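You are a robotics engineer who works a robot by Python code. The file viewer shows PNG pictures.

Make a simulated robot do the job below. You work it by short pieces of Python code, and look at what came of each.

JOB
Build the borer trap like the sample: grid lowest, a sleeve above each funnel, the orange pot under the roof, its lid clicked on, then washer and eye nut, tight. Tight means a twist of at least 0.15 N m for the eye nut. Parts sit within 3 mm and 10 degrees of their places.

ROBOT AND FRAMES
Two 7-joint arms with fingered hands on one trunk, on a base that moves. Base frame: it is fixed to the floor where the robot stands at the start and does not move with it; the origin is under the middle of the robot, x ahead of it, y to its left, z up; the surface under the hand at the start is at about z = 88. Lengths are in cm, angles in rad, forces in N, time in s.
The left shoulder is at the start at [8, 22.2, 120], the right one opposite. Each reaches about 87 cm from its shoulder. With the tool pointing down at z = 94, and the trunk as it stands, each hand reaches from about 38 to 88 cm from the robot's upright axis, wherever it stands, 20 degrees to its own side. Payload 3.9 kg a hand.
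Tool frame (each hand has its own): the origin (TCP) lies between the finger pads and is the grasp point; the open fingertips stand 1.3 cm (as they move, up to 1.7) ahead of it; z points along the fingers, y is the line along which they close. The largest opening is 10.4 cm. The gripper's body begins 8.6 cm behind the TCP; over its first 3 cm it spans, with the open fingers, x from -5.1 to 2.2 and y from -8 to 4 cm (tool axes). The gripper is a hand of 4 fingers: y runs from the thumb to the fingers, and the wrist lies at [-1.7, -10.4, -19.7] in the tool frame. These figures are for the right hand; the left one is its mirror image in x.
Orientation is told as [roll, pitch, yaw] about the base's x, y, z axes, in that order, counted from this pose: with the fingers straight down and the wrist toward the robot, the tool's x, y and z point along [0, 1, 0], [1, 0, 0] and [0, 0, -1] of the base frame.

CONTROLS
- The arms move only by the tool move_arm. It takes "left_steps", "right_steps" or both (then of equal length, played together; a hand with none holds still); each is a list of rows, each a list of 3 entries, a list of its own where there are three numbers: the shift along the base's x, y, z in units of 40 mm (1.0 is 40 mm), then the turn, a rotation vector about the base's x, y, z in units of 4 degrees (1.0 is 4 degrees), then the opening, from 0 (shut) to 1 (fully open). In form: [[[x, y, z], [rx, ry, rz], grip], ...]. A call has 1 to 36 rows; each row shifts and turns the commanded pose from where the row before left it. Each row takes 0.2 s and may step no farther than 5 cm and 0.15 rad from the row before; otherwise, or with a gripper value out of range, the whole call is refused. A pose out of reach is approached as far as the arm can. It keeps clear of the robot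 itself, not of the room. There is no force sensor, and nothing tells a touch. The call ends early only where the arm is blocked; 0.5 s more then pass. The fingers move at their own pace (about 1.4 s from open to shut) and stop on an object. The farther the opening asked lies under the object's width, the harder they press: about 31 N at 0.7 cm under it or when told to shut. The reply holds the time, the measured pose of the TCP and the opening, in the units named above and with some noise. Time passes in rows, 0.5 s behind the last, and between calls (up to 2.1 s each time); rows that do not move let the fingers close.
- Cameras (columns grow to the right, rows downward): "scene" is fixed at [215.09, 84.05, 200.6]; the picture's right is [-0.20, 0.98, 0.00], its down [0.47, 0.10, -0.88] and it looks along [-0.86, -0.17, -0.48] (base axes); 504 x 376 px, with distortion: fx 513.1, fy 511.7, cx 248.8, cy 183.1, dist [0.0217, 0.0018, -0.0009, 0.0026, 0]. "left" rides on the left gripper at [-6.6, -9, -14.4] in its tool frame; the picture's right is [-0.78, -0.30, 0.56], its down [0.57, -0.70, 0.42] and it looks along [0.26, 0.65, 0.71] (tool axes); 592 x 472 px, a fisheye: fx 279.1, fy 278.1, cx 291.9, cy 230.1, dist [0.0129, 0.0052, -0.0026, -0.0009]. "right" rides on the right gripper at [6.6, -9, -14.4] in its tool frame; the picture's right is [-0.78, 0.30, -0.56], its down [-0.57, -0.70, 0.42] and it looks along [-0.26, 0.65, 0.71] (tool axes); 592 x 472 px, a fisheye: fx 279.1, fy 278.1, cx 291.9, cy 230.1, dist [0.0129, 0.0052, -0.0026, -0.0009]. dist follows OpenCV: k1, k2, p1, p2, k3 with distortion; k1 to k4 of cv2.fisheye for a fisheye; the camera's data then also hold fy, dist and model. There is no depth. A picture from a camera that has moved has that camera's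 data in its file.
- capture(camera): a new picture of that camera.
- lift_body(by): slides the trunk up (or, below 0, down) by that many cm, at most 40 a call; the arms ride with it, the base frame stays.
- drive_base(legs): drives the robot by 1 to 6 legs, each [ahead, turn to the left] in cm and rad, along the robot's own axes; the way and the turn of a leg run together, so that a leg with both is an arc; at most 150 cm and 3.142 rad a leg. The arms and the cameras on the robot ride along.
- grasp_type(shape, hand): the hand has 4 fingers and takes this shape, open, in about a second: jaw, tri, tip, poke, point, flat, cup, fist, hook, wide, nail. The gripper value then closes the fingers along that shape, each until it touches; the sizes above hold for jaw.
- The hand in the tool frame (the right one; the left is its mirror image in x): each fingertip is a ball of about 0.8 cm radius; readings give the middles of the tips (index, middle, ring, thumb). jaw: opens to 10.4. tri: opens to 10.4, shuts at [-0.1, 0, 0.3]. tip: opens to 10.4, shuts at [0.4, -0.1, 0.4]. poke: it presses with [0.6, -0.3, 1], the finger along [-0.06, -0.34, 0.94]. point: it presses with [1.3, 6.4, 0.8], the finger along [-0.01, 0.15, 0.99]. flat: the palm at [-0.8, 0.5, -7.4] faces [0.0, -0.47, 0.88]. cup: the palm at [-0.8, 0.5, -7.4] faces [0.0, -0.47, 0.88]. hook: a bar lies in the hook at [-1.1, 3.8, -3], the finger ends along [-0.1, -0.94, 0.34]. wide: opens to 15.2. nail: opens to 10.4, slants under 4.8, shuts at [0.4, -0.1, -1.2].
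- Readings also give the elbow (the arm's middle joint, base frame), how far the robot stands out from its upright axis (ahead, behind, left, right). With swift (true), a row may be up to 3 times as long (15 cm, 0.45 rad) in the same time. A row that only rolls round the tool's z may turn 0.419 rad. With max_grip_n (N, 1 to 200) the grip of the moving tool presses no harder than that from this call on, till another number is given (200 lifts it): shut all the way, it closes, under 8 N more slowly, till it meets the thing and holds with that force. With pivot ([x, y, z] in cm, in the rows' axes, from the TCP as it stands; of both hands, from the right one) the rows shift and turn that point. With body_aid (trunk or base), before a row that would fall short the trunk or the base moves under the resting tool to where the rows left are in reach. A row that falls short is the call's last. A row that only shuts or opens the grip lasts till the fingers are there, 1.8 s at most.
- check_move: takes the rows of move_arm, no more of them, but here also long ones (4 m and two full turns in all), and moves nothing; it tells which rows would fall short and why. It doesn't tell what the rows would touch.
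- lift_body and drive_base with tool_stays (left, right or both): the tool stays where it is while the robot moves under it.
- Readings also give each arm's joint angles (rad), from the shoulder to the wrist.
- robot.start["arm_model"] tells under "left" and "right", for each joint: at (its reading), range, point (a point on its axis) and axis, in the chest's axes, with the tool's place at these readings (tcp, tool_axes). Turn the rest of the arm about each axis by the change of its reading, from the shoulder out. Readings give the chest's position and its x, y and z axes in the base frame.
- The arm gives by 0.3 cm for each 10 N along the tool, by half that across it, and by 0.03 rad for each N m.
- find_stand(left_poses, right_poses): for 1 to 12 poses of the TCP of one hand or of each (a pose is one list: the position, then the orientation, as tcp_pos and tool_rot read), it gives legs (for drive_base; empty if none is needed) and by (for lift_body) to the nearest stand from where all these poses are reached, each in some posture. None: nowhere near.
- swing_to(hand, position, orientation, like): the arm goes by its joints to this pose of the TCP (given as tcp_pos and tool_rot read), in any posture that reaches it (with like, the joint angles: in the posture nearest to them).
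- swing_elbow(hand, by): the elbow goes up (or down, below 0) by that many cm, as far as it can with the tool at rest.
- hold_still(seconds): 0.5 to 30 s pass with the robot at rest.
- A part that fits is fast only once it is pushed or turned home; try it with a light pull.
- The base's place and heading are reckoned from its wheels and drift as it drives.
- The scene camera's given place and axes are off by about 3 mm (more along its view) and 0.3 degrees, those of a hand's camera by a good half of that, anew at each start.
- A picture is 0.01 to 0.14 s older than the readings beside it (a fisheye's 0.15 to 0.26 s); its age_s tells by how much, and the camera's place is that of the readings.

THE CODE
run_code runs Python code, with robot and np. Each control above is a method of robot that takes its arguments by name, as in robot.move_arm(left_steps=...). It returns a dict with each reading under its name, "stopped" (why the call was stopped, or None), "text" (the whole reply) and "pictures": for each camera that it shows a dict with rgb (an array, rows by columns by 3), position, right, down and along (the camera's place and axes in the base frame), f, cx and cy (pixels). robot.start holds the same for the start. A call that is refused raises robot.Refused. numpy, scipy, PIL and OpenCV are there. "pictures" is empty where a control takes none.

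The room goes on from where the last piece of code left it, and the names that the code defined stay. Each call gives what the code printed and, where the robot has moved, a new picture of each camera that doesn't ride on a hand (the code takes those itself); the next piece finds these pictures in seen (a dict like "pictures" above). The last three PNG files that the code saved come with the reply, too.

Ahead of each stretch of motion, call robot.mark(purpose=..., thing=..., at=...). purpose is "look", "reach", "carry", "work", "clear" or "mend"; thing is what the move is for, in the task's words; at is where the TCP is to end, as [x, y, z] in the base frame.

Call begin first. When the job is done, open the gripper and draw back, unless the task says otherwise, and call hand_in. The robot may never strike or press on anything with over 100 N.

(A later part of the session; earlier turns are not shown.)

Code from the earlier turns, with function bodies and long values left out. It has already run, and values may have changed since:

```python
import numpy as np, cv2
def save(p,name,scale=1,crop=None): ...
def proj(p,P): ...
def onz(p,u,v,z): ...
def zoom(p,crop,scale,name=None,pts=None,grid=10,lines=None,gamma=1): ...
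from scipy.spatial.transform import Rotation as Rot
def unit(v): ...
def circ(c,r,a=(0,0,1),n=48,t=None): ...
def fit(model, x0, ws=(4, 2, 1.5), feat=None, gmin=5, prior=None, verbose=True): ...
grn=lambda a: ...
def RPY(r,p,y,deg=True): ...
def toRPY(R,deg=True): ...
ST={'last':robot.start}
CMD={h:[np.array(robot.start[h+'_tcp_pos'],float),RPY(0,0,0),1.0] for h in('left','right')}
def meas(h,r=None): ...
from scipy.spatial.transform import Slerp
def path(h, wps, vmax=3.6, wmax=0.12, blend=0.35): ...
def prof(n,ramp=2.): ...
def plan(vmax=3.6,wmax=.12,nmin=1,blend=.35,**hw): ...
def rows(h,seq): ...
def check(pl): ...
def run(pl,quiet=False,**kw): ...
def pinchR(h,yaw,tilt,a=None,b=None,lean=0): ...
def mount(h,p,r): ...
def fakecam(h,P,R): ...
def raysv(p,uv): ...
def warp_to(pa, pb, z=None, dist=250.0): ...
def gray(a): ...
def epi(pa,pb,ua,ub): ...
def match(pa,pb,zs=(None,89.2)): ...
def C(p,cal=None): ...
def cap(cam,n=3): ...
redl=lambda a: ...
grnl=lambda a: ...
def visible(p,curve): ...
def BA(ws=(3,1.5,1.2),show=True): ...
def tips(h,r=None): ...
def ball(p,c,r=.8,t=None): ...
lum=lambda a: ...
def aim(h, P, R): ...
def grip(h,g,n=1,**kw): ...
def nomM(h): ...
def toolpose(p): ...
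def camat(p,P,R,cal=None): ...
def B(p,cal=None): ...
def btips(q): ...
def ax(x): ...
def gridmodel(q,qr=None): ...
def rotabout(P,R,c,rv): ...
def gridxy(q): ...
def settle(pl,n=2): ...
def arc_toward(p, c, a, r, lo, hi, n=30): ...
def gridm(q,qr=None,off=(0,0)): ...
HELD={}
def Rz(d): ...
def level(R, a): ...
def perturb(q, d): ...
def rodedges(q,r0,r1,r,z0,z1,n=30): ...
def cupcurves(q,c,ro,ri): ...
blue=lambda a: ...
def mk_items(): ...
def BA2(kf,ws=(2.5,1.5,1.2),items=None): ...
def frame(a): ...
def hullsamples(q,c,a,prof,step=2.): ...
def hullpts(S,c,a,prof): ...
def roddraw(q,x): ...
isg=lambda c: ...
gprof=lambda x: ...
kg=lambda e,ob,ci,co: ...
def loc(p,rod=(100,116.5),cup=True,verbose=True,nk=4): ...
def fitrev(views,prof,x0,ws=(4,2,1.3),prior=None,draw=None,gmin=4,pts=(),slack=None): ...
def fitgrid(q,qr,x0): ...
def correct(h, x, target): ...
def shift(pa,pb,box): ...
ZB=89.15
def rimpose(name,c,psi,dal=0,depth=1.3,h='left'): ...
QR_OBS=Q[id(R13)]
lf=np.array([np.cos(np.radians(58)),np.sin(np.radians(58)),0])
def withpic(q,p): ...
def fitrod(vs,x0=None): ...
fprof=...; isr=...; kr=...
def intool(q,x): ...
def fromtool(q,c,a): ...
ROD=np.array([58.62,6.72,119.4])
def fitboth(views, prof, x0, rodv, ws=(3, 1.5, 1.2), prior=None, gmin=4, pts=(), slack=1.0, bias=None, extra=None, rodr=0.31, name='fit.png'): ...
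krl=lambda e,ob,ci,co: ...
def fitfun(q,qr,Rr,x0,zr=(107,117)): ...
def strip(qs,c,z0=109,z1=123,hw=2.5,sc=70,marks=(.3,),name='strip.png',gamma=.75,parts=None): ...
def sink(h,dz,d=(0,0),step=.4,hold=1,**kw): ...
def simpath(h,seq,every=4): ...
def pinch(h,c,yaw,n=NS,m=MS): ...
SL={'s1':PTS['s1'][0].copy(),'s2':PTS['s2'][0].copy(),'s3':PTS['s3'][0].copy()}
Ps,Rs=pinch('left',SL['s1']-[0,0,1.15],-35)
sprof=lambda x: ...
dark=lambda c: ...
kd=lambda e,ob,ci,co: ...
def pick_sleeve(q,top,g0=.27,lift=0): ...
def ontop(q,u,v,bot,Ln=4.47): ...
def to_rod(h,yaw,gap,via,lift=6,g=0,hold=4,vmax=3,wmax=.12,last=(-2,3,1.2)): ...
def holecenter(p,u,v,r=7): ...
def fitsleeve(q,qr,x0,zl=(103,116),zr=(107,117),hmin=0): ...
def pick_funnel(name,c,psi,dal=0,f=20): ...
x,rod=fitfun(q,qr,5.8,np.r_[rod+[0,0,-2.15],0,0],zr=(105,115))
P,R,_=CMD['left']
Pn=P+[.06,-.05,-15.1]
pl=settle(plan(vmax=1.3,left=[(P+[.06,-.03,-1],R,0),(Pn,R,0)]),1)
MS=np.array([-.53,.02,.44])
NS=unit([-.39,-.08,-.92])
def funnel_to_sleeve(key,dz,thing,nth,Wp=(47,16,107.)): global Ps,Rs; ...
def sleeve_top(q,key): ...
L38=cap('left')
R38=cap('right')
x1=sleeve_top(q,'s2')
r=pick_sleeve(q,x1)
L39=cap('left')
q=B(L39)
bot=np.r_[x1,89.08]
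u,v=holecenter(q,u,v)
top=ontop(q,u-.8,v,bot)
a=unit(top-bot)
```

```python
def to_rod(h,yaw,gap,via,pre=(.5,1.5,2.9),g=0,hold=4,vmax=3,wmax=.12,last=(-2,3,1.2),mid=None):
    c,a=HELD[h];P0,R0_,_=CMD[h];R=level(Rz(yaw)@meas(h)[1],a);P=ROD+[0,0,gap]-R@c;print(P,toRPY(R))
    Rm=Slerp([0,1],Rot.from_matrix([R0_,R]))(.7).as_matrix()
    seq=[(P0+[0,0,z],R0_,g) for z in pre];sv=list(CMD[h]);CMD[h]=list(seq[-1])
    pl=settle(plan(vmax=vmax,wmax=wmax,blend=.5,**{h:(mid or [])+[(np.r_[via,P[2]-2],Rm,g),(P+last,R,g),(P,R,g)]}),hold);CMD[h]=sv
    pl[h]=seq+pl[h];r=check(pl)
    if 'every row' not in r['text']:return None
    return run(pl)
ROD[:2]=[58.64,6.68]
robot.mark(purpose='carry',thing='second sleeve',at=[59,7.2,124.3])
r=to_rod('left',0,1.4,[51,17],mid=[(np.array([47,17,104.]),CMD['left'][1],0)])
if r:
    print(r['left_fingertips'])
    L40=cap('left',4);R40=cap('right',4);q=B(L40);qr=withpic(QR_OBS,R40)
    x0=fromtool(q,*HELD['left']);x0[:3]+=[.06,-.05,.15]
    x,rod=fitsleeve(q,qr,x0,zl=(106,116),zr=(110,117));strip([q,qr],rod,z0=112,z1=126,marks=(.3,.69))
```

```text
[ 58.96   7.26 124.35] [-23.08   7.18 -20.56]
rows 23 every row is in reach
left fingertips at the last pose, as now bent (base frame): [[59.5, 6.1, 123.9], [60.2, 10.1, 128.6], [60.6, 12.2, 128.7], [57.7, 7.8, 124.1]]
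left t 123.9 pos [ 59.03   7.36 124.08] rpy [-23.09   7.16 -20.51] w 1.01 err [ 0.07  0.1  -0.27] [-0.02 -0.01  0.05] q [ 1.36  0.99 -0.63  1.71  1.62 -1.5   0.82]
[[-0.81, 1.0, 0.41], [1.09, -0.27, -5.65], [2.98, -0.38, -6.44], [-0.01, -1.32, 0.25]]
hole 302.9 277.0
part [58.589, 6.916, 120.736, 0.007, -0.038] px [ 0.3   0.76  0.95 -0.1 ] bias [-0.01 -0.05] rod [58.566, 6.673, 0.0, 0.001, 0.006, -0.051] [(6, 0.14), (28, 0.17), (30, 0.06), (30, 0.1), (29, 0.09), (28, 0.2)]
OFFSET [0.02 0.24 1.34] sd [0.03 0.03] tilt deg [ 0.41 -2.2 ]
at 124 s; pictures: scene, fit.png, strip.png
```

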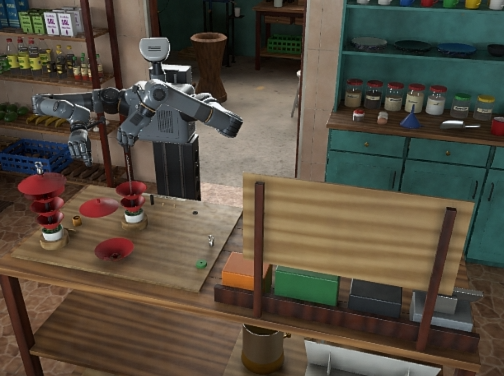

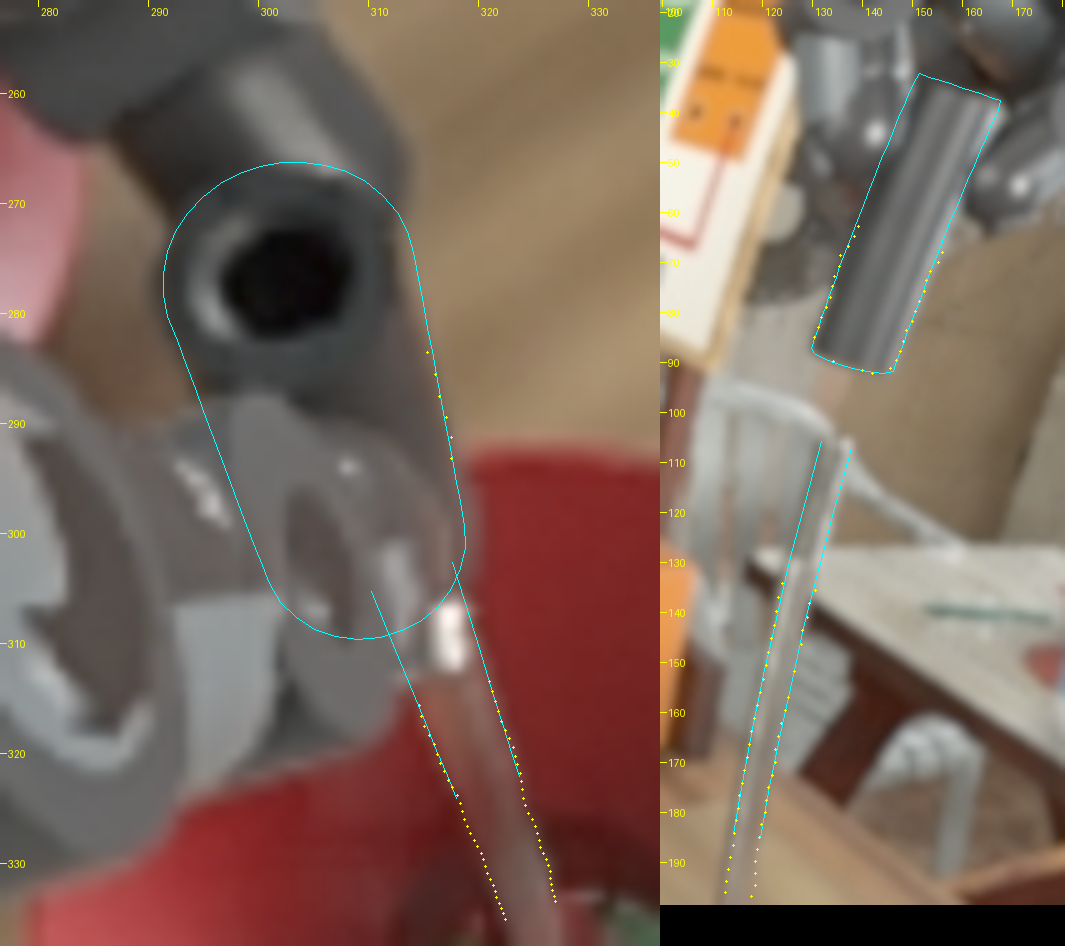

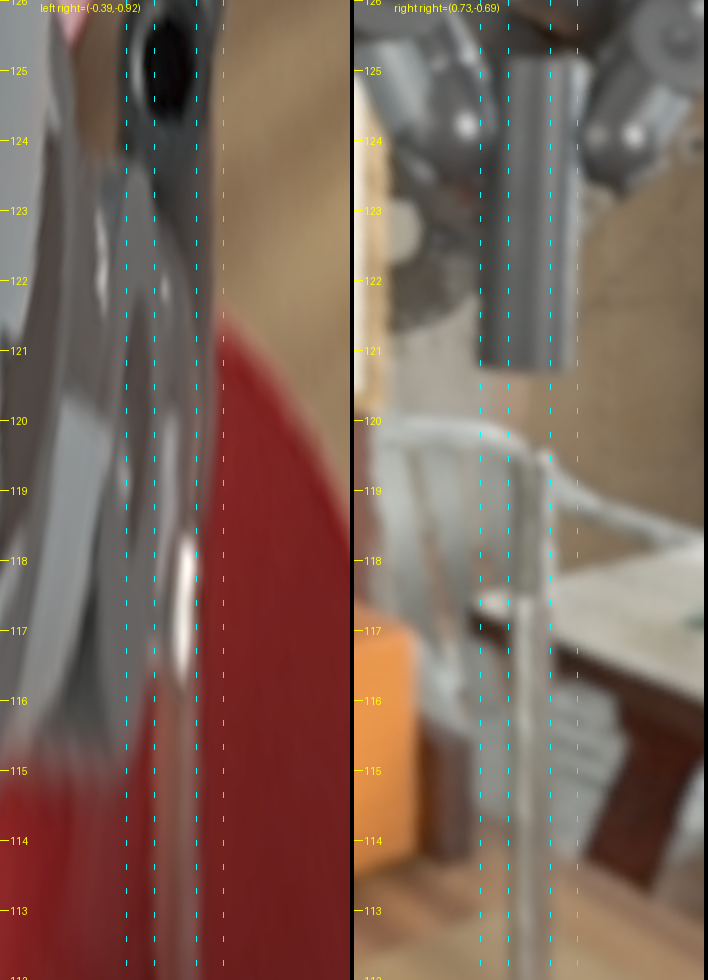

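```python
def fitsleeve(q,qr,x0,zl=(103,116),zr=(107,117),hmin=0):
    u,v=proj(q,x0[:3]+4.47*ax(x0));u,v=holecenter(q,u,v);u,v=holecenter(q,u,v);u-=.9;print('hole',round(u,1),round(v,1))
    def kl(e,ob,ci,co):
        c0=proj(q,x0[:3]+2*ax(x0));return (e[:,0]>c0[0]+3)&(ob[:,2]<3.9)&(ob[:,2]>.02)&(co[:,0]>co[:,2]*1.3)
    kR=lambda e,ob,ci,co:(ob[:,2]<2.1)&(ob[:,2]>=hmin)
    ft=lambda a:(a[...,0]-a[...,2])*2+a[...,1]*.3
    return fitboth([(q,0,ft,kl),(qr,0,ft,kR)],lambda x:[[(.69,0),(.69,4.47)]],x0[:5],[(q,*zl),(qr,*zr)],pts=[(q,4.42,u,v,.4)],gmin=3,rodr=.3,bias=[.2,.4],slack=.8)
x,rod=fitsleeve(q,qr,x,zl=(106,116),zr=(110,117))
xe=np.r_[rod+[-.01,.16,1.34],.027,-.014]
P,R=correct('left',xe,rod+[0,0,.5])
r=run(settle(plan(vmax=.5,left=[(P,R,0)]),2))
L41=cap('left',4);R41=cap('right',4);q=B(L41);qr=withpic(QR_OBS,R41)
x,rod=fitsleeve(q,qr,np.r_[rod+[0,0,.5],0,0],zl=(106,116),zr=(110,117));strip([q,qr],rod,z0=112,z1=126,marks=(.3,.69))
```

```text
hole 302.0 276.9
part [58.526, 6.855, 120.732, 0.034, -0.014] px [ 0.32  0.78  0.98 -0.17] bias [-0.09 -0.05] rod [58.566, 6.674, 0.0, 0.001, 0.006, -0.051] [(11, 0.15), (32, 0.15), (30, 0.06), (30, 0.1), (29, 0.09), (28, 0.21)]
OFFSET [-0.04  0.18  1.33] sd [0.03 0.03] tilt deg [ 1.95 -0.8 ]
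left t 125.2 pos [ 58.86   7.23 123.21] rpy [-23.32   5.84 -20.57] w 1.01 err [-0.02  0.09 -0.3 ] [0.11 0.38 0.02] q [ 1.32  1.   -0.62  1.76  1.6  -1.46  0.83]
hole 302.0 276.9
part [58.469, 6.682, 119.855, 0.011, -0.001] px [ 0.2   1.17  1.39 -0.26] bias [-0.09 -0.15] rod [58.613, 6.776, -0.001, 0.001, 0.003, -0.048] [(11, 0.14), (31, 0.11), (27, 0.15), (30, 0.06), (30, 0.1), (30, 0.22)]
OFFSET [-0.14 -0.09  0.46] sd [0.03 0.03] tilt deg [ 0.62 -0.04]
at 125 s; pictures: scene, fit.png, strip.png
```

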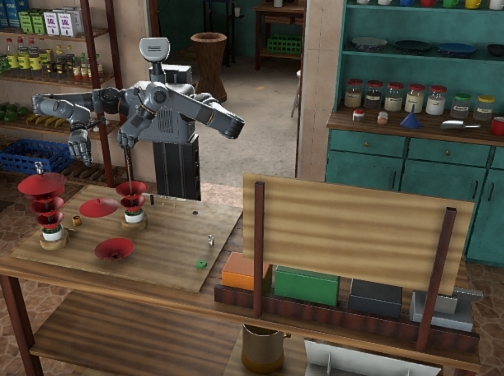

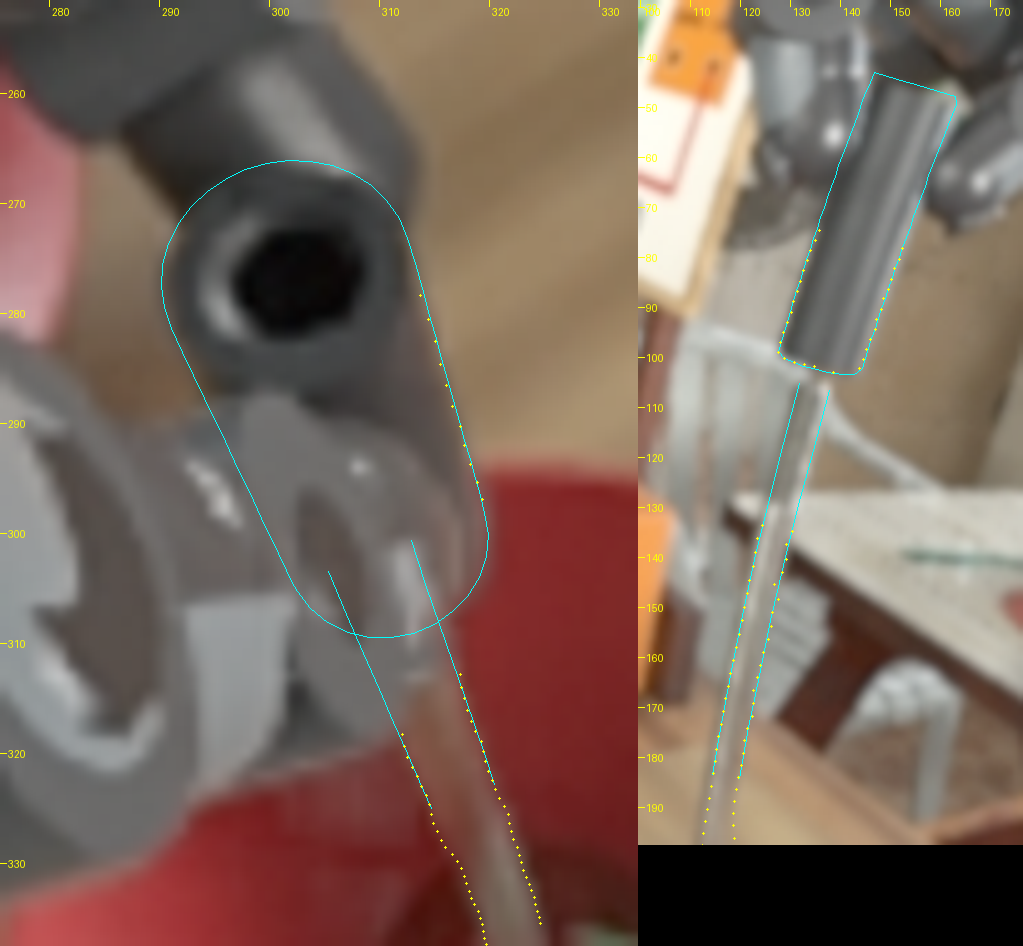

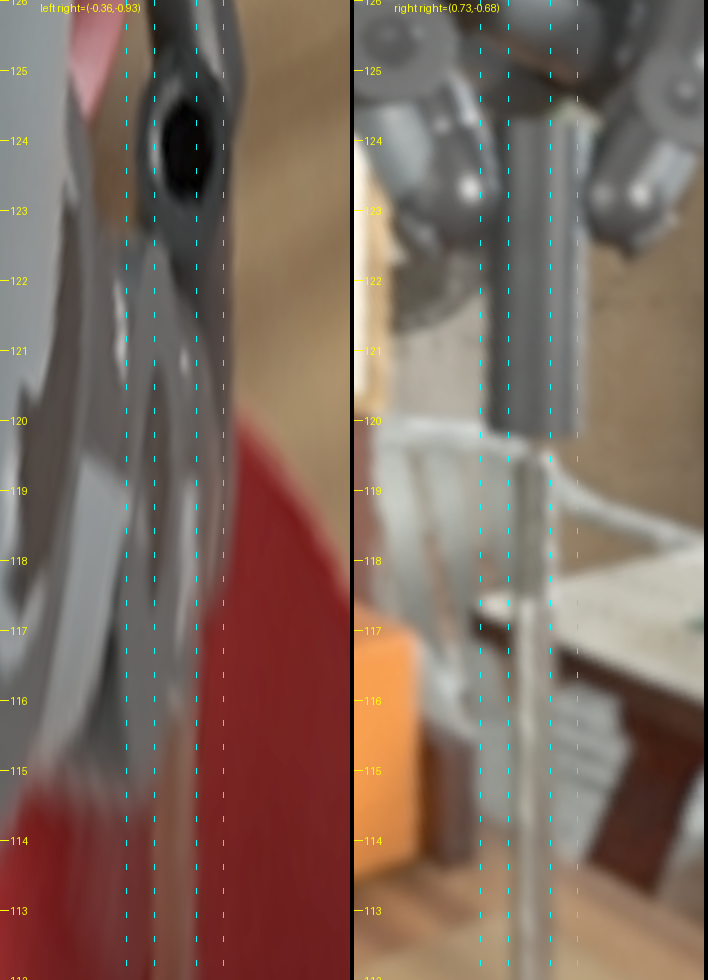

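```python
P,R,_=CMD['left'];r=run({'left':[(P+[.12,.09,0],R,0)]*3})
L42=cap('left',4);R42=cap('right',4);q=B(L42);qr=withpic(QR_OBS,R42)
x,rod=fitsleeve(q,qr,np.r_[rod+[0,0,.5],0,0],zl=(106,116),zr=(110,117));strip([q,qr],rod,z0=112,z1=126,marks=(.3,.69))
off=x[:2]-rod[:2]
if np.linalg.norm(off)<.1:
    r=sink('left',3.8,-off*.6,step=.4)
    L43=cap('left',3);R43=cap('right',3);q=B(L43);qr=withpic(QR_OBS,R43);print(r['left_fingertips'])
    strip([q,qr],rod,z0=112,z1=126,marks=(.3,.69),name='b.png')
```

```text
left t 125.9 pos [ 59.05   7.32 123.36] rpy [-23.32   5.84 -20.57] w 1.01 err [ 0.05  0.09 -0.15] [0.11 0.38 0.02] q [ 1.32  1.   -0.62  1.75  1.6  -1.47  0.83]
hole 302.0 276.9
part [58.621, 6.803, 119.907, 0.026, -0.008] px [ 0.37  0.9   1.11 -0.2 ] bias [-0.09 -0.15] rod [58.674, 6.792, 0.001, 0.002, 0.009, -0.047] [(11, 0.13), (28, 0.09), (29, 0.11), (30, 0.09), (28, 0.11), (29, 0.28)]
OFFSET [-0.05  0.01  0.51] sd [0.03 0.03] tilt deg [ 1.51 -0.44]
left t 128.4 pos [ 58.97   7.08 119.56] rpy [-23.32   5.96 -20.51] w 0.92 err [-0.07 -0.15 -0.15] [0.15 0.49 0.08] q [ 1.27  1.03 -0.67  1.81  1.59 -1.39  0.83]
[[-0.81, 1.0, 0.41], [1.09, -0.27, -5.65], [2.98, -0.38, -6.44], [0.0, -1.31, 0.32]]
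at 128 s; pictures: scene, fit.png, strip.png, b.png
```

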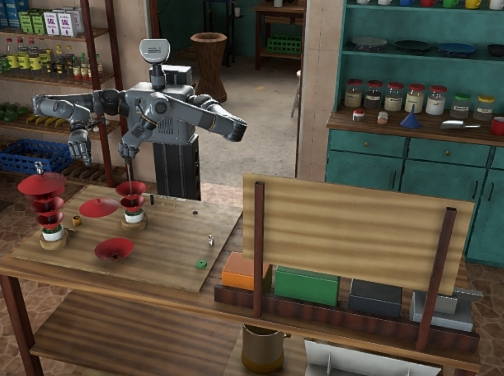

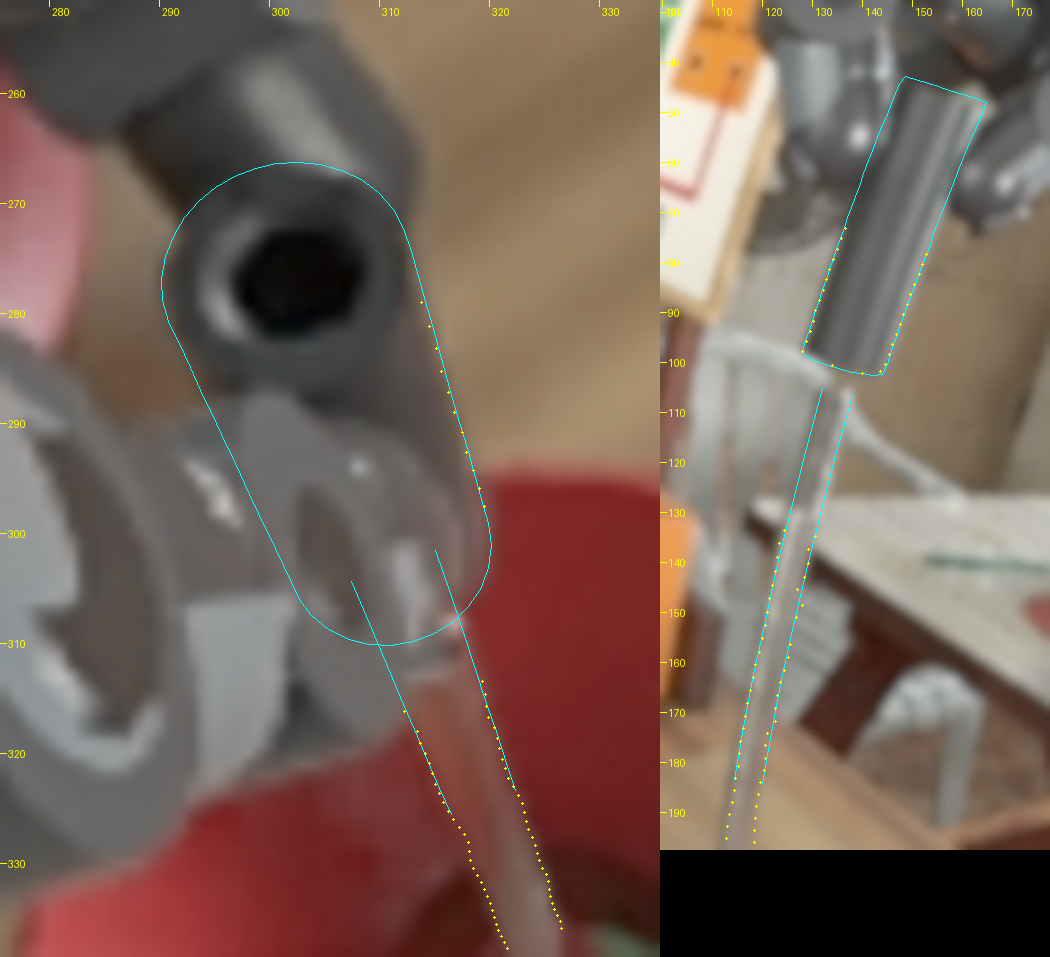

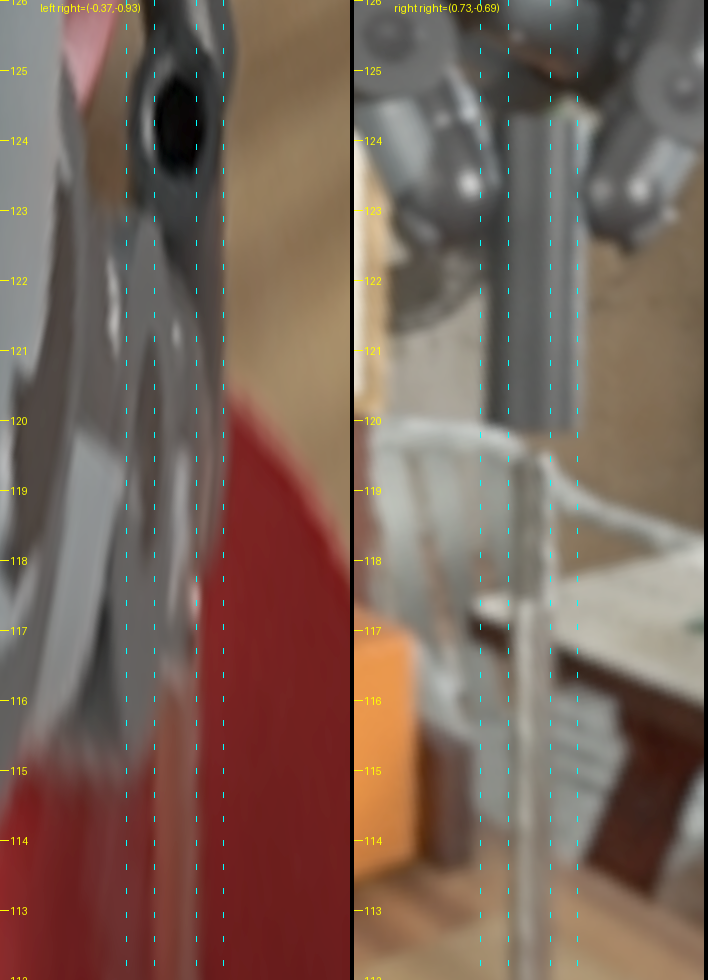

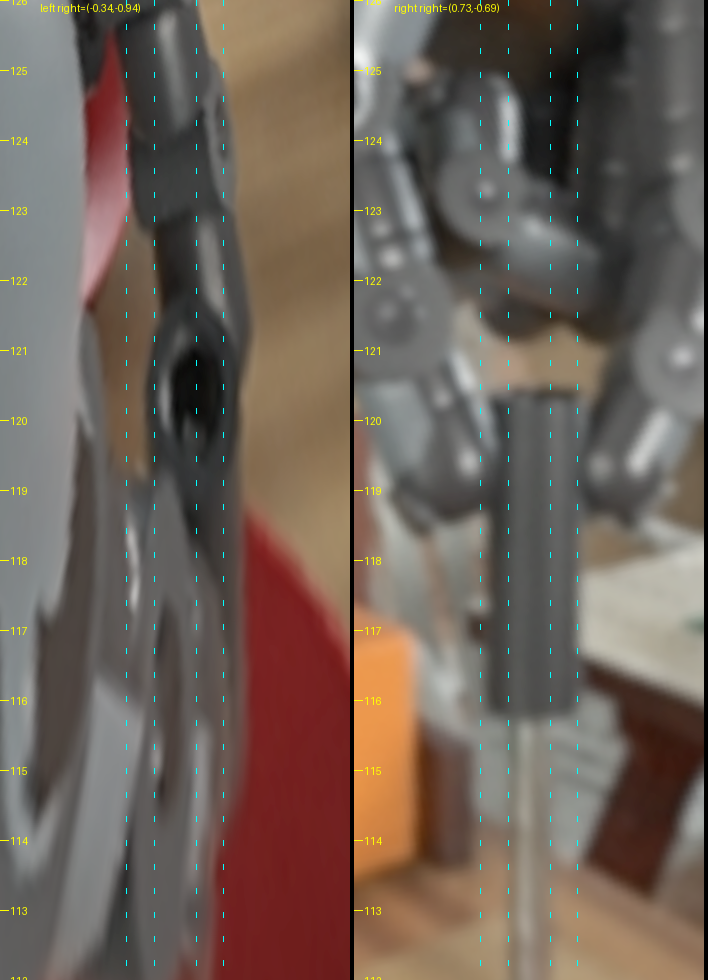

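```python
P,R,_=CMD['left'];Pn=P+[0,0,-12.55]
robot.mark(purpose='carry',thing='second sleeve',at=list(Pn))
pl=settle(plan(vmax=1.3,left=[(Pn,R,0)]),1);r=check(pl)
if 'every row' in r['text']:
    r=run(pl);print(r['left_fingertips'])
    R44=cap('right',3);qr=withpic(QR_OBS,R44);strip([qr],rod,z0=98,z1=112,marks=(.3,.69),hw=5)
cl=np.array([79.94,8.15,ZB]);P,R,_=CMD['left']
for psi in(-40,-48,-55):
    Pf,Rf=rimpose('large',cl,psi,6);Pp=Pf-Rf[:,2]*4
    W=(np.array([66,21,110.]),RPY(-10,-22,-35))
    pl=plan(vmax=3,left=[(P+[0,0,2.6]+lf*.5,R,.28),(P+lf*8+[0,0,4.5],R,.4),(*W,.6)])
    sv=list(CMD['left']);CMD['left']=list(pl['left'][-1]);pl2=settle(plan(left=[(Pp+[0,0,4],Rf,.3),(Pp,Rf,.24)]),2);CMD['left']=sv
    print(psi,Pf,fakecam('left',Pf,Rf)['position']);simpath('left',pl['left']+pl2['left']+[(Pf,Rf,0)]);r=check({'left':pl['left']+pl2['left']+[(Pf,Rf,0)]})
```

```text
rows 13 every row is in reach
left fingertips at the last pose, as now bent (base frame): [[59.6, 6.1, 106.8], [60.4, 10.2, 111.8], [60.9, 12.2, 111.7], [57.7, 7.6, 106.8]]
left t 131.1 pos [ 58.9    7.44 107.05] rpy [-23.26   5.9  -20.63] w 0.92 err [-0.14  0.21 -0.11] [ 0.18  0.42 -0.04] q [ 1.02  1.04 -0.74  1.93  1.41 -1.19  0.82]
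[[-0.81, 1.0, 0.41], [1.09, -0.27, -5.65], [2.98, -0.38, -6.44], [0.0, -1.31, 0.32]]
-40 [75.42 11.82 92.23] [58.49 17.46 95.67]
0 [ 1.02  1.05 -0.74  1.93  1.41 -1.19  0.82] 0.0 0.58 elb [ 29.  42. 117.] wr [ 54.  19. 126.]
4 [ 1.06  1.08 -0.66  1.73  1.56 -1.25  0.58] 0.0 0.75 elb [ 29.  43. 118.] wr [ 58.  26. 130.]
8 [ 0.8   1.19 -0.49  1.81  1.55 -0.92  0.14] 0.0 0.7 elb [ 24.  46. 116.] wr [ 56.  33. 125.]
12 [ 0.68  1.14 -0.47  1.81  1.5  -0.71 -0.03] 0.0 0.7 elb [ 23.  46. 113.] wr [ 55.  34. 120.]
16 [ 0.58  0.82 -0.56  1.6   1.48 -0.28 -0.49] 0.0 0.91 elb [ 25.  41. 105.] wr [ 58.  29. 104.]
20 [ 0.55  0.76 -0.52  1.54  1.59 -0.3  -0.67] 0.0 0.97 elb [ 24.  39. 103.] wr [ 58.  29. 101.]
21 [ 0.6   0.62 -0.48  1.37  1.68 -0.34 -0.87] 0.0 1.02 elb [ 26.  36. 102.] wr [60. 27. 98.]
rows 22 every row is in reach
left fingertips at the last pose, as now bent (base frame): [[75.6, 10.6, 92.5], [72.8, 15.4, 95.8], [73.5, 17.3, 96.2], [74.8, 12.3, 90.9]]
-48 [75.97 12.41 92.23] [59.99 20.36 95.67]
0 [ 1.02  1.05 -0.74  1.93  1.41 -1.19  0.82] 0.0 0.58 elb [ 29.  42. 117.] wr [ 54.  19. 126.]
4 [ 1.06  1.08 -0.66  1.73  1.56 -1.25  0.58] 0.0 0.75 elb [ 29.  43. 118.] wr [ 58.  26. 130.]
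8 [ 0.8   1.19 -0.49  1.81  1.55 -0.92  0.14] 0.0 0.7 elb [ 24.  46. 116.] wr [ 56.  33. 125.]
12 [ 0.69  1.13 -0.45  1.78  1.57 -0.74 -0.11] 0.0 0.74 elb [ 24.  46. 113.] wr [ 56.  34. 120.]
16 [ 0.6   0.66 -0.3   1.41  1.77 -0.63 -0.94] 0.0 1.06 elb [ 26.  37. 103.] wr [ 61.  32. 104.]
20 [ 0.59  0.61 -0.28  1.34  1.8  -0.65 -1.05] 0.0 1.01 elb [ 26.  36. 102.] wr [ 61.  32. 101.]
21 [ 0.66  0.51 -0.28  1.17  1.82 -0.67 -1.18] 0.0 0.91 elb [ 28.  33. 102.] wr [63. 29. 98.]
rows 22 every row is in reach
left fingertips at the last pose, as now bent (base frame): [[76.0, 11.2, 92.5], [73.9, 16.3, 95.8], [74.9, 18.1, 96.2], [75.4, 13.0, 90.9]]
-55 [76.52 12.86 92.23] [61.63 22.7  95.67]
0 [ 1.02  1.05 -0.74  1.93  1.41 -1.19  0.82] 0.0 0.58 elb [ 29.  42. 117.] wr [ 54.  19. 126.]
4 [ 1.06  1.08 -0.66  1.73  1.56 -1.25  0.58] 0.0 0.75 elb [ 29.  43. 118.] wr [ 58.  26. 130.]
8 [ 0.8   1.19 -0.49  1.81  1.55 -0.92  0.14] 0.0 0.7 elb [ 24.  46. 116.] wr [ 56.  33. 125.]
12 [ 0.7   1.11 -0.43  1.74  1.61 -0.77 -0.17] 0.0 0.77 elb [ 24.  45. 112.] wr [ 57.  35. 120.]
16 [ 0.71  0.6  -0.22  1.19  1.88 -0.87 -1.14] 0.0 0.98 elb [ 29.  35. 104.] wr [ 64.  34. 104.]
20 [ 0.7   0.55 -0.2   1.11  1.9  -0.89 -1.24] 0.0 0.95 elb [ 29.  34. 103.] wr [ 64.  34. 101.]
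21 [ 0.78  0.46 -0.2   0.91  1.9  -0.9  -1.36] 0.0 0.86 elb [ 31.  31. 104.] wr [66. 31. 98.]
rows 22 every row is in reach
left fingertips at the last pose, as now bent (base frame): [[76.4, 11.6, 92.5], [74.9, 17.0, 95.9], [76.1, 18.6, 96.2], [76.1, 13.5, 90.9]]
at 131 s; pictures: scene, strip.png
```

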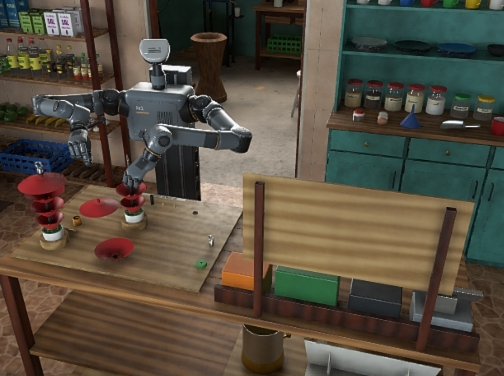

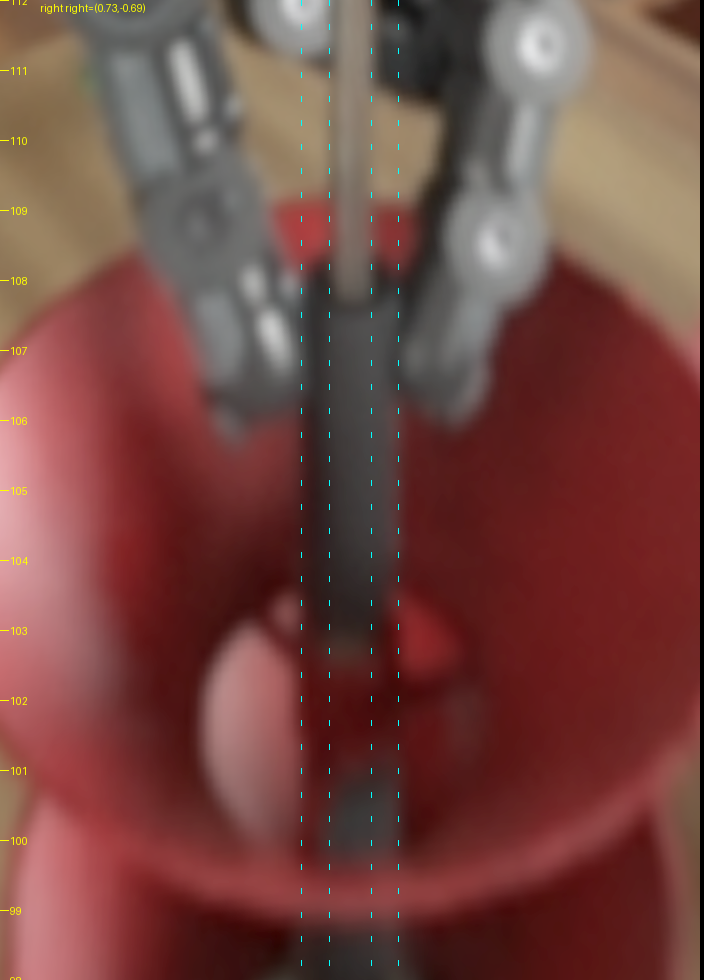

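```python
Pf,Rf=rimpose('large',cl,-45,6);Pp=Pf-Rf[:,2]*4
robot.mark(purpose='clear',thing='second sleeve',at=list(W[0]))
pl=plan(vmax=3,left=[(P+[0,0,2.6]+lf*.5,R,.28),(P+lf*8+[0,0,4.5],R,.4),(*W,.6)])
r=run({'left':[(P,R,.27)]+pl['left']})
robot.mark(purpose='reach',thing='large funnel',at=list(Pf))
r=robot.grasp_type(shape='tri',hand='left');ST['last']=r;CMD['left'][2]=1.
pl2=settle(plan(vmax=3,left=[(Pp+[0,0,4],Rf,.3),(Pp,Rf,.24)]),2);r=run(pl2);print(r['left_fingertips'],r['left_elbow'])
L45=cap('left');R45=cap('right');q=B(L45);t=btips(q)
x=fitrev([(q,0,redl,kr)],fprof(6.8),np.r_[cl,0,0],(5,3,1.5),prior=lambda x:[x[3]/.002,x[4]/.002],draw=lambda q,x:[ball(q,t[i]) for i in(0,1,3)],slack=[.01])
zoom(R45,(0,90,260,380),4,'a.png',gamma=.8)
```

```text
left t 134.9 pos [ 65.99  21.09 109.74] rpy [-10.03 -21.77 -35.18] w 6.13 err [-0.01  0.09 -0.26] [ 0.11  0.2  -0.19] q [ 0.74  1.21 -0.45  1.8   1.61 -0.85 -0.01]
left t 138.7 pos [73.67 14.4  94.97] rpy [ -0.11 -45.55 -45.32] w 2.46 err [-0.05  0.17 -0.04] [ 0.23  0.34 -0.4 ] q [ 0.58  0.7  -0.4   1.43  1.81 -0.5  -0.95]
[[-0.97, 2.04, 0.39], [1.06, 2.02, 0.4], [3.06, -0.7, -5.44], [0.02, -2.09, 0.31]] [25.08, 38.35, 102.25]
fit [79.648, 8.242, 89.365, 0.002, 0.001] px [0. 0.] sd [0.067, 0.053, 0.031, 0.002, 0.002] [(72, 0.18)]
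at 139 s; pictures: scene, fit.png, a.png
```

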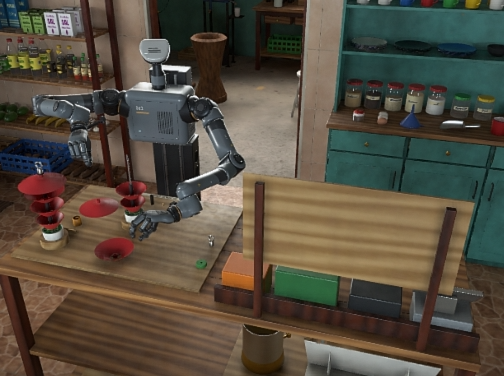

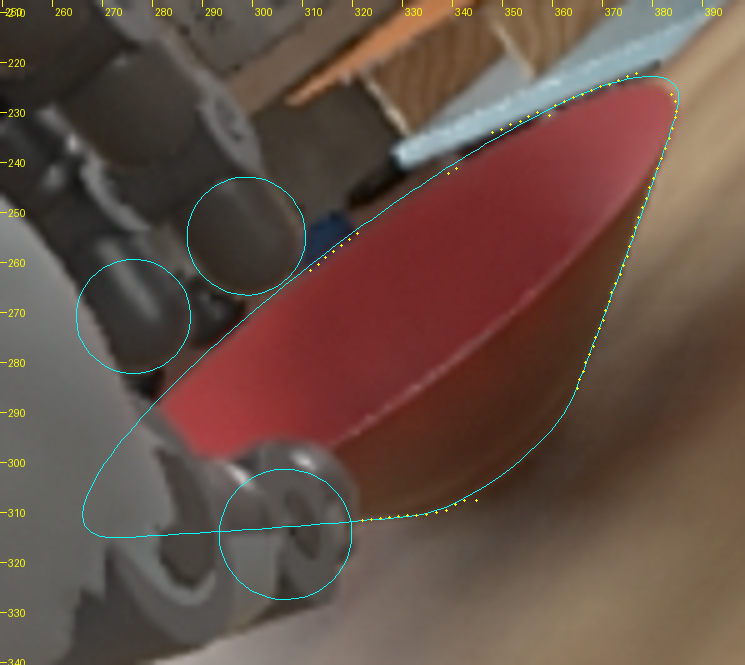

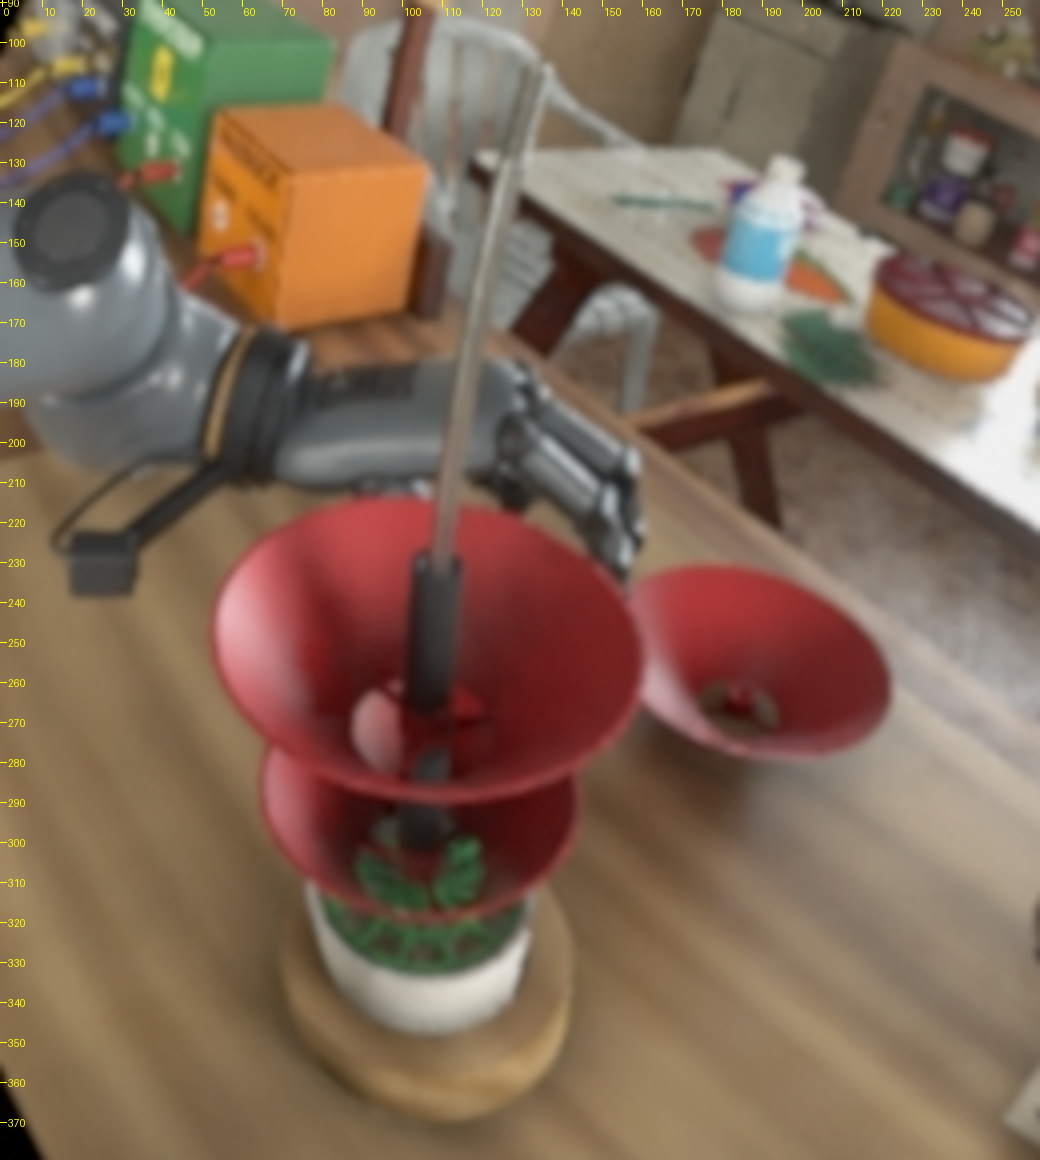

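```python
q,x=pick_funnel('large',np.array([79.92,8.16,89.2]),-45,6,f=22);h0=intool(q,x);print(h0)
if abs(x[3:5]).max()<.2 and ST['last']['left_gripper_width']<.3:
    robot.mark(purpose='carry',thing='large funnel',at=[56.3,11.6,124])
    P,R,_=CMD['left']
    r=run(settle(plan(vmax=1.6,left=[(P+[0,0,6],R,0)]),3));print(r['left_fingertips'])
    L46=cap('left');R46=cap('right');q=B(L46);t=btips(q);qr=withpic(QR_OBS,R46)
    x0=fromtool(q,*h0);zoom(q,(220,190,420,360),5,'a.png',gamma=.7)
    x=fitrev([(q,0,redl,kr),(qr,0,redl,kr)],fprof(6.8),x0+[-.5,.5,-.6,.09,-.09],(10,6,3,1.5),draw=True,slack=[1,.3])
    print(intool(q,x))
```

```text
left t 141.7 pos [75.72 12.2  92.27] rpy [  0.29 -46.41 -44.81] w 0.0 err [-0.05  0.11 -0.04] [ 0.05 -0.12 -0.  ] q [ 0.63  0.57 -0.38  1.26  1.83 -0.52 -1.09]
[[-0.64, 0.73, 0.35], [1.06, 0.5, 0.4], [2.94, -0.7, -5.9], [-0.02, -0.63, 0.16]]
fit [80.076, 8.467, 89.476, 0.04, 0.076] px [-0. -0.] sd [0.238, 0.166, 0.067, 0.006, 0.006] [(58, 0.13)]
(array([0.39, 1.95, 6.08]), array([ 0.09,  0.7 , -0.7 ]))
left t 143.6 pos [75.79 12.17 98.11] rpy [  0.23 -46.29 -44.81] w 0.0 err [ 0.02  0.08 -0.2 ] [ 0.1  -0.01 -0.04] q [ 0.68  0.69 -0.46  1.4   1.75 -0.46 -0.84]
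[[-0.73, 0.72, 0.42], [1.06, 0.5, 0.4], [2.94, -0.48, -6.39], [-0.02, -0.63, 0.16]]
fit [80.105, 8.399, 94.174, 0.093, 0.032] px [-0.43  0.34  0.2   0.03] sd [0.101, 0.069, 0.075, 0.003, 0.004] [(88, 0.37), (32, 0.21)]
(array([0.37, 1.11, 6.91]), array([ 0.09,  0.75, -0.66]))
at 144 s; pictures: scene, a.png, fit.png
```

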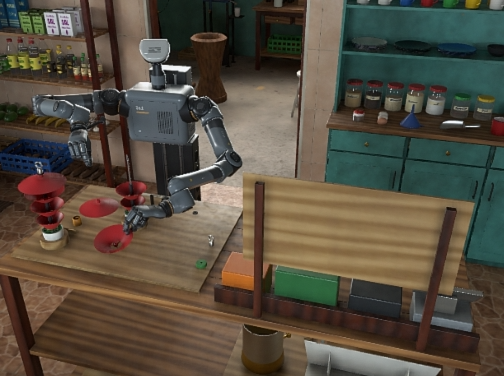

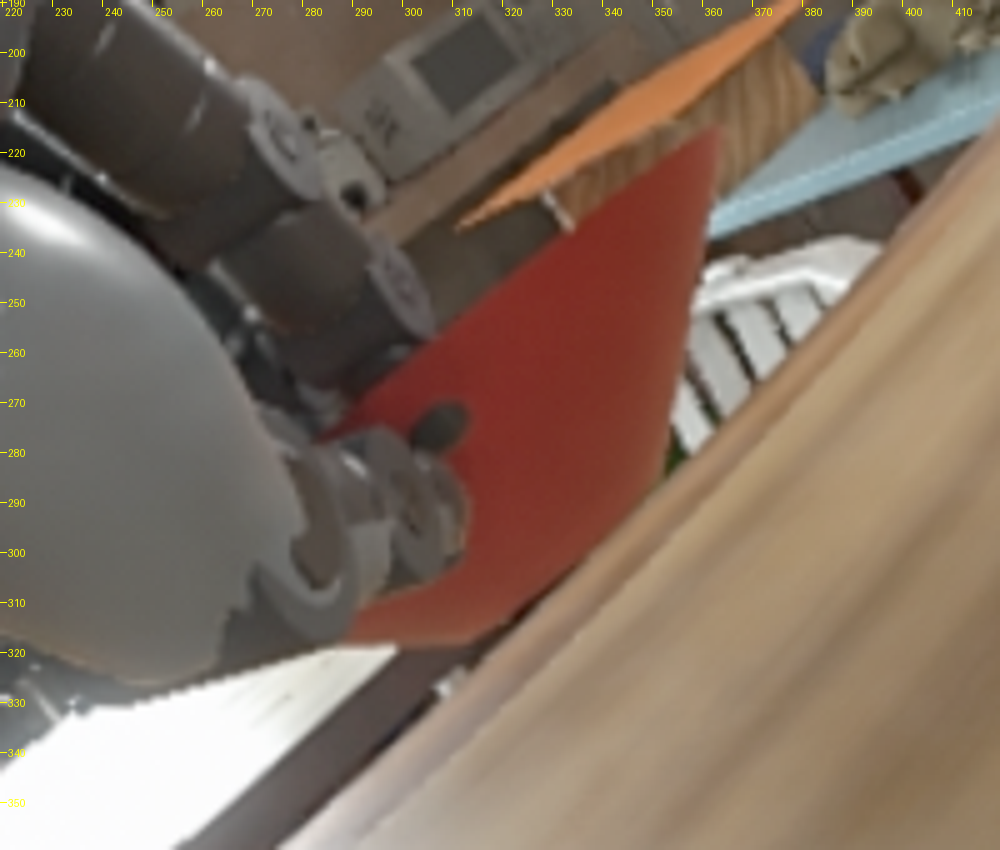

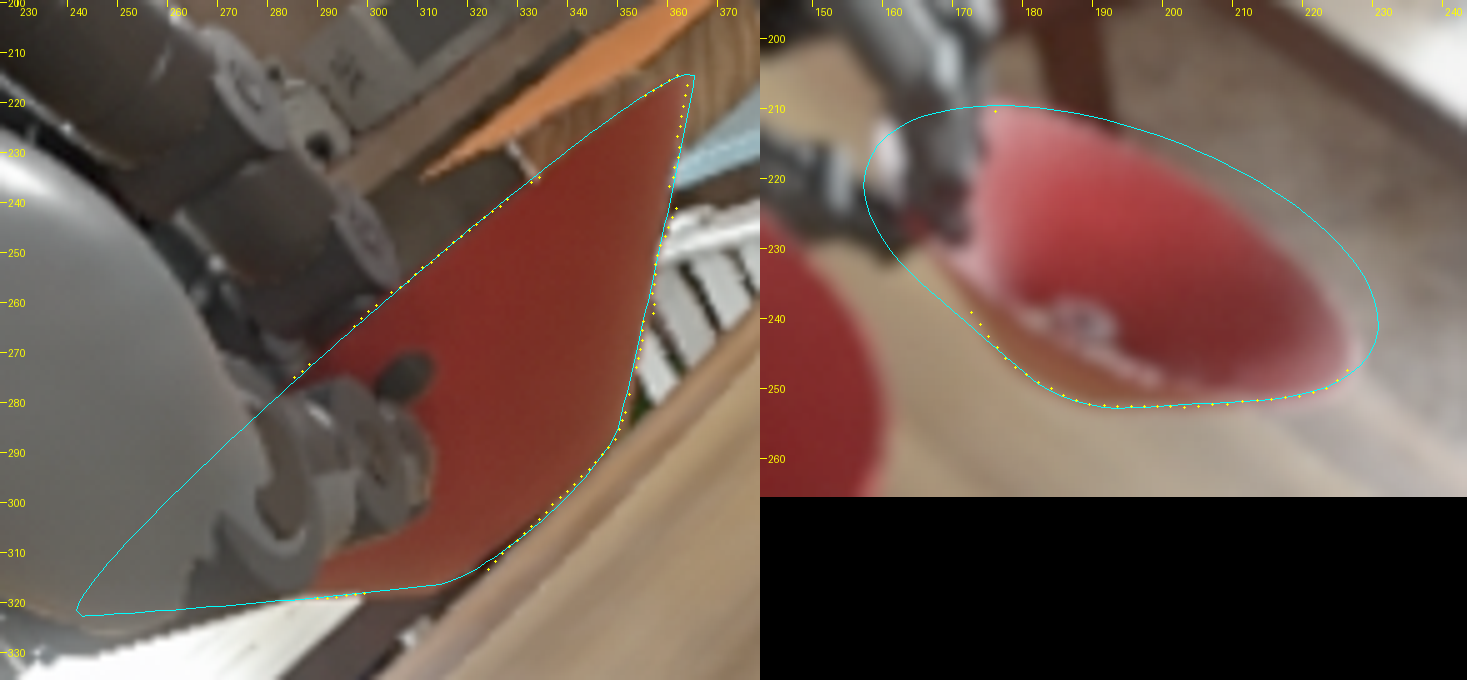

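```python
piv=q['P']+q['R']@np.array([.1,-.1,.3])
def droop(deg):
    Pc,Rc=rotabout(x0[:3],np.eye(3),piv,-q['R'][:,0]*deg*(1 if (np.cross(-q['R'][:,0],[0,0,1.])@q['R'][:,1])>0 else -1));a=Rc@ax(x0);return np.r_[Pc,a[:2]/a[2]]
kr2=lambda e,ob,ci,co:(ci[:,0]>ci[:,1]*1.3)&(ci[:,0]>ci[:,2]*1.25)&~isr(co)&(e[:,0]>176)
for dg in(12,16):
    xs=droop(dg);print(xs)
    x=fitrev([(q,0,None,krl),(qr,0,redl,kr2)],fprof(6.8),xs,(6,4,2,1.5),draw=True,slack=[1,.3]);print(intool(q,x))
```

```text
[79.65  8.88 94.24  0.19 -0.07]
fit [79.448, 9.021, 94.15, 0.243, -0.05] px [ 0.82  0.52  0.12 -0.2 ] sd [0.073, 0.054, 0.054, 0.004, 0.003] [(92, 0.24), (50, 0.17)]
(array([0.35, 0.46, 6.27]), array([ 0.13,  0.84, -0.52]))
[79.46  9.06 93.91  0.25 -0.12]
fit [79.445, 9.022, 94.151, 0.243, -0.05] px [ 0.81  0.56  0.13 -0.2 ] sd [0.073, 0.054, 0.054, 0.004, 0.003] [(93, 0.24), (50, 0.17)]
(array([0.35, 0.46, 6.27]), array([ 0.13,  0.84, -0.52]))
at 144 s; pictures: fit.png
```

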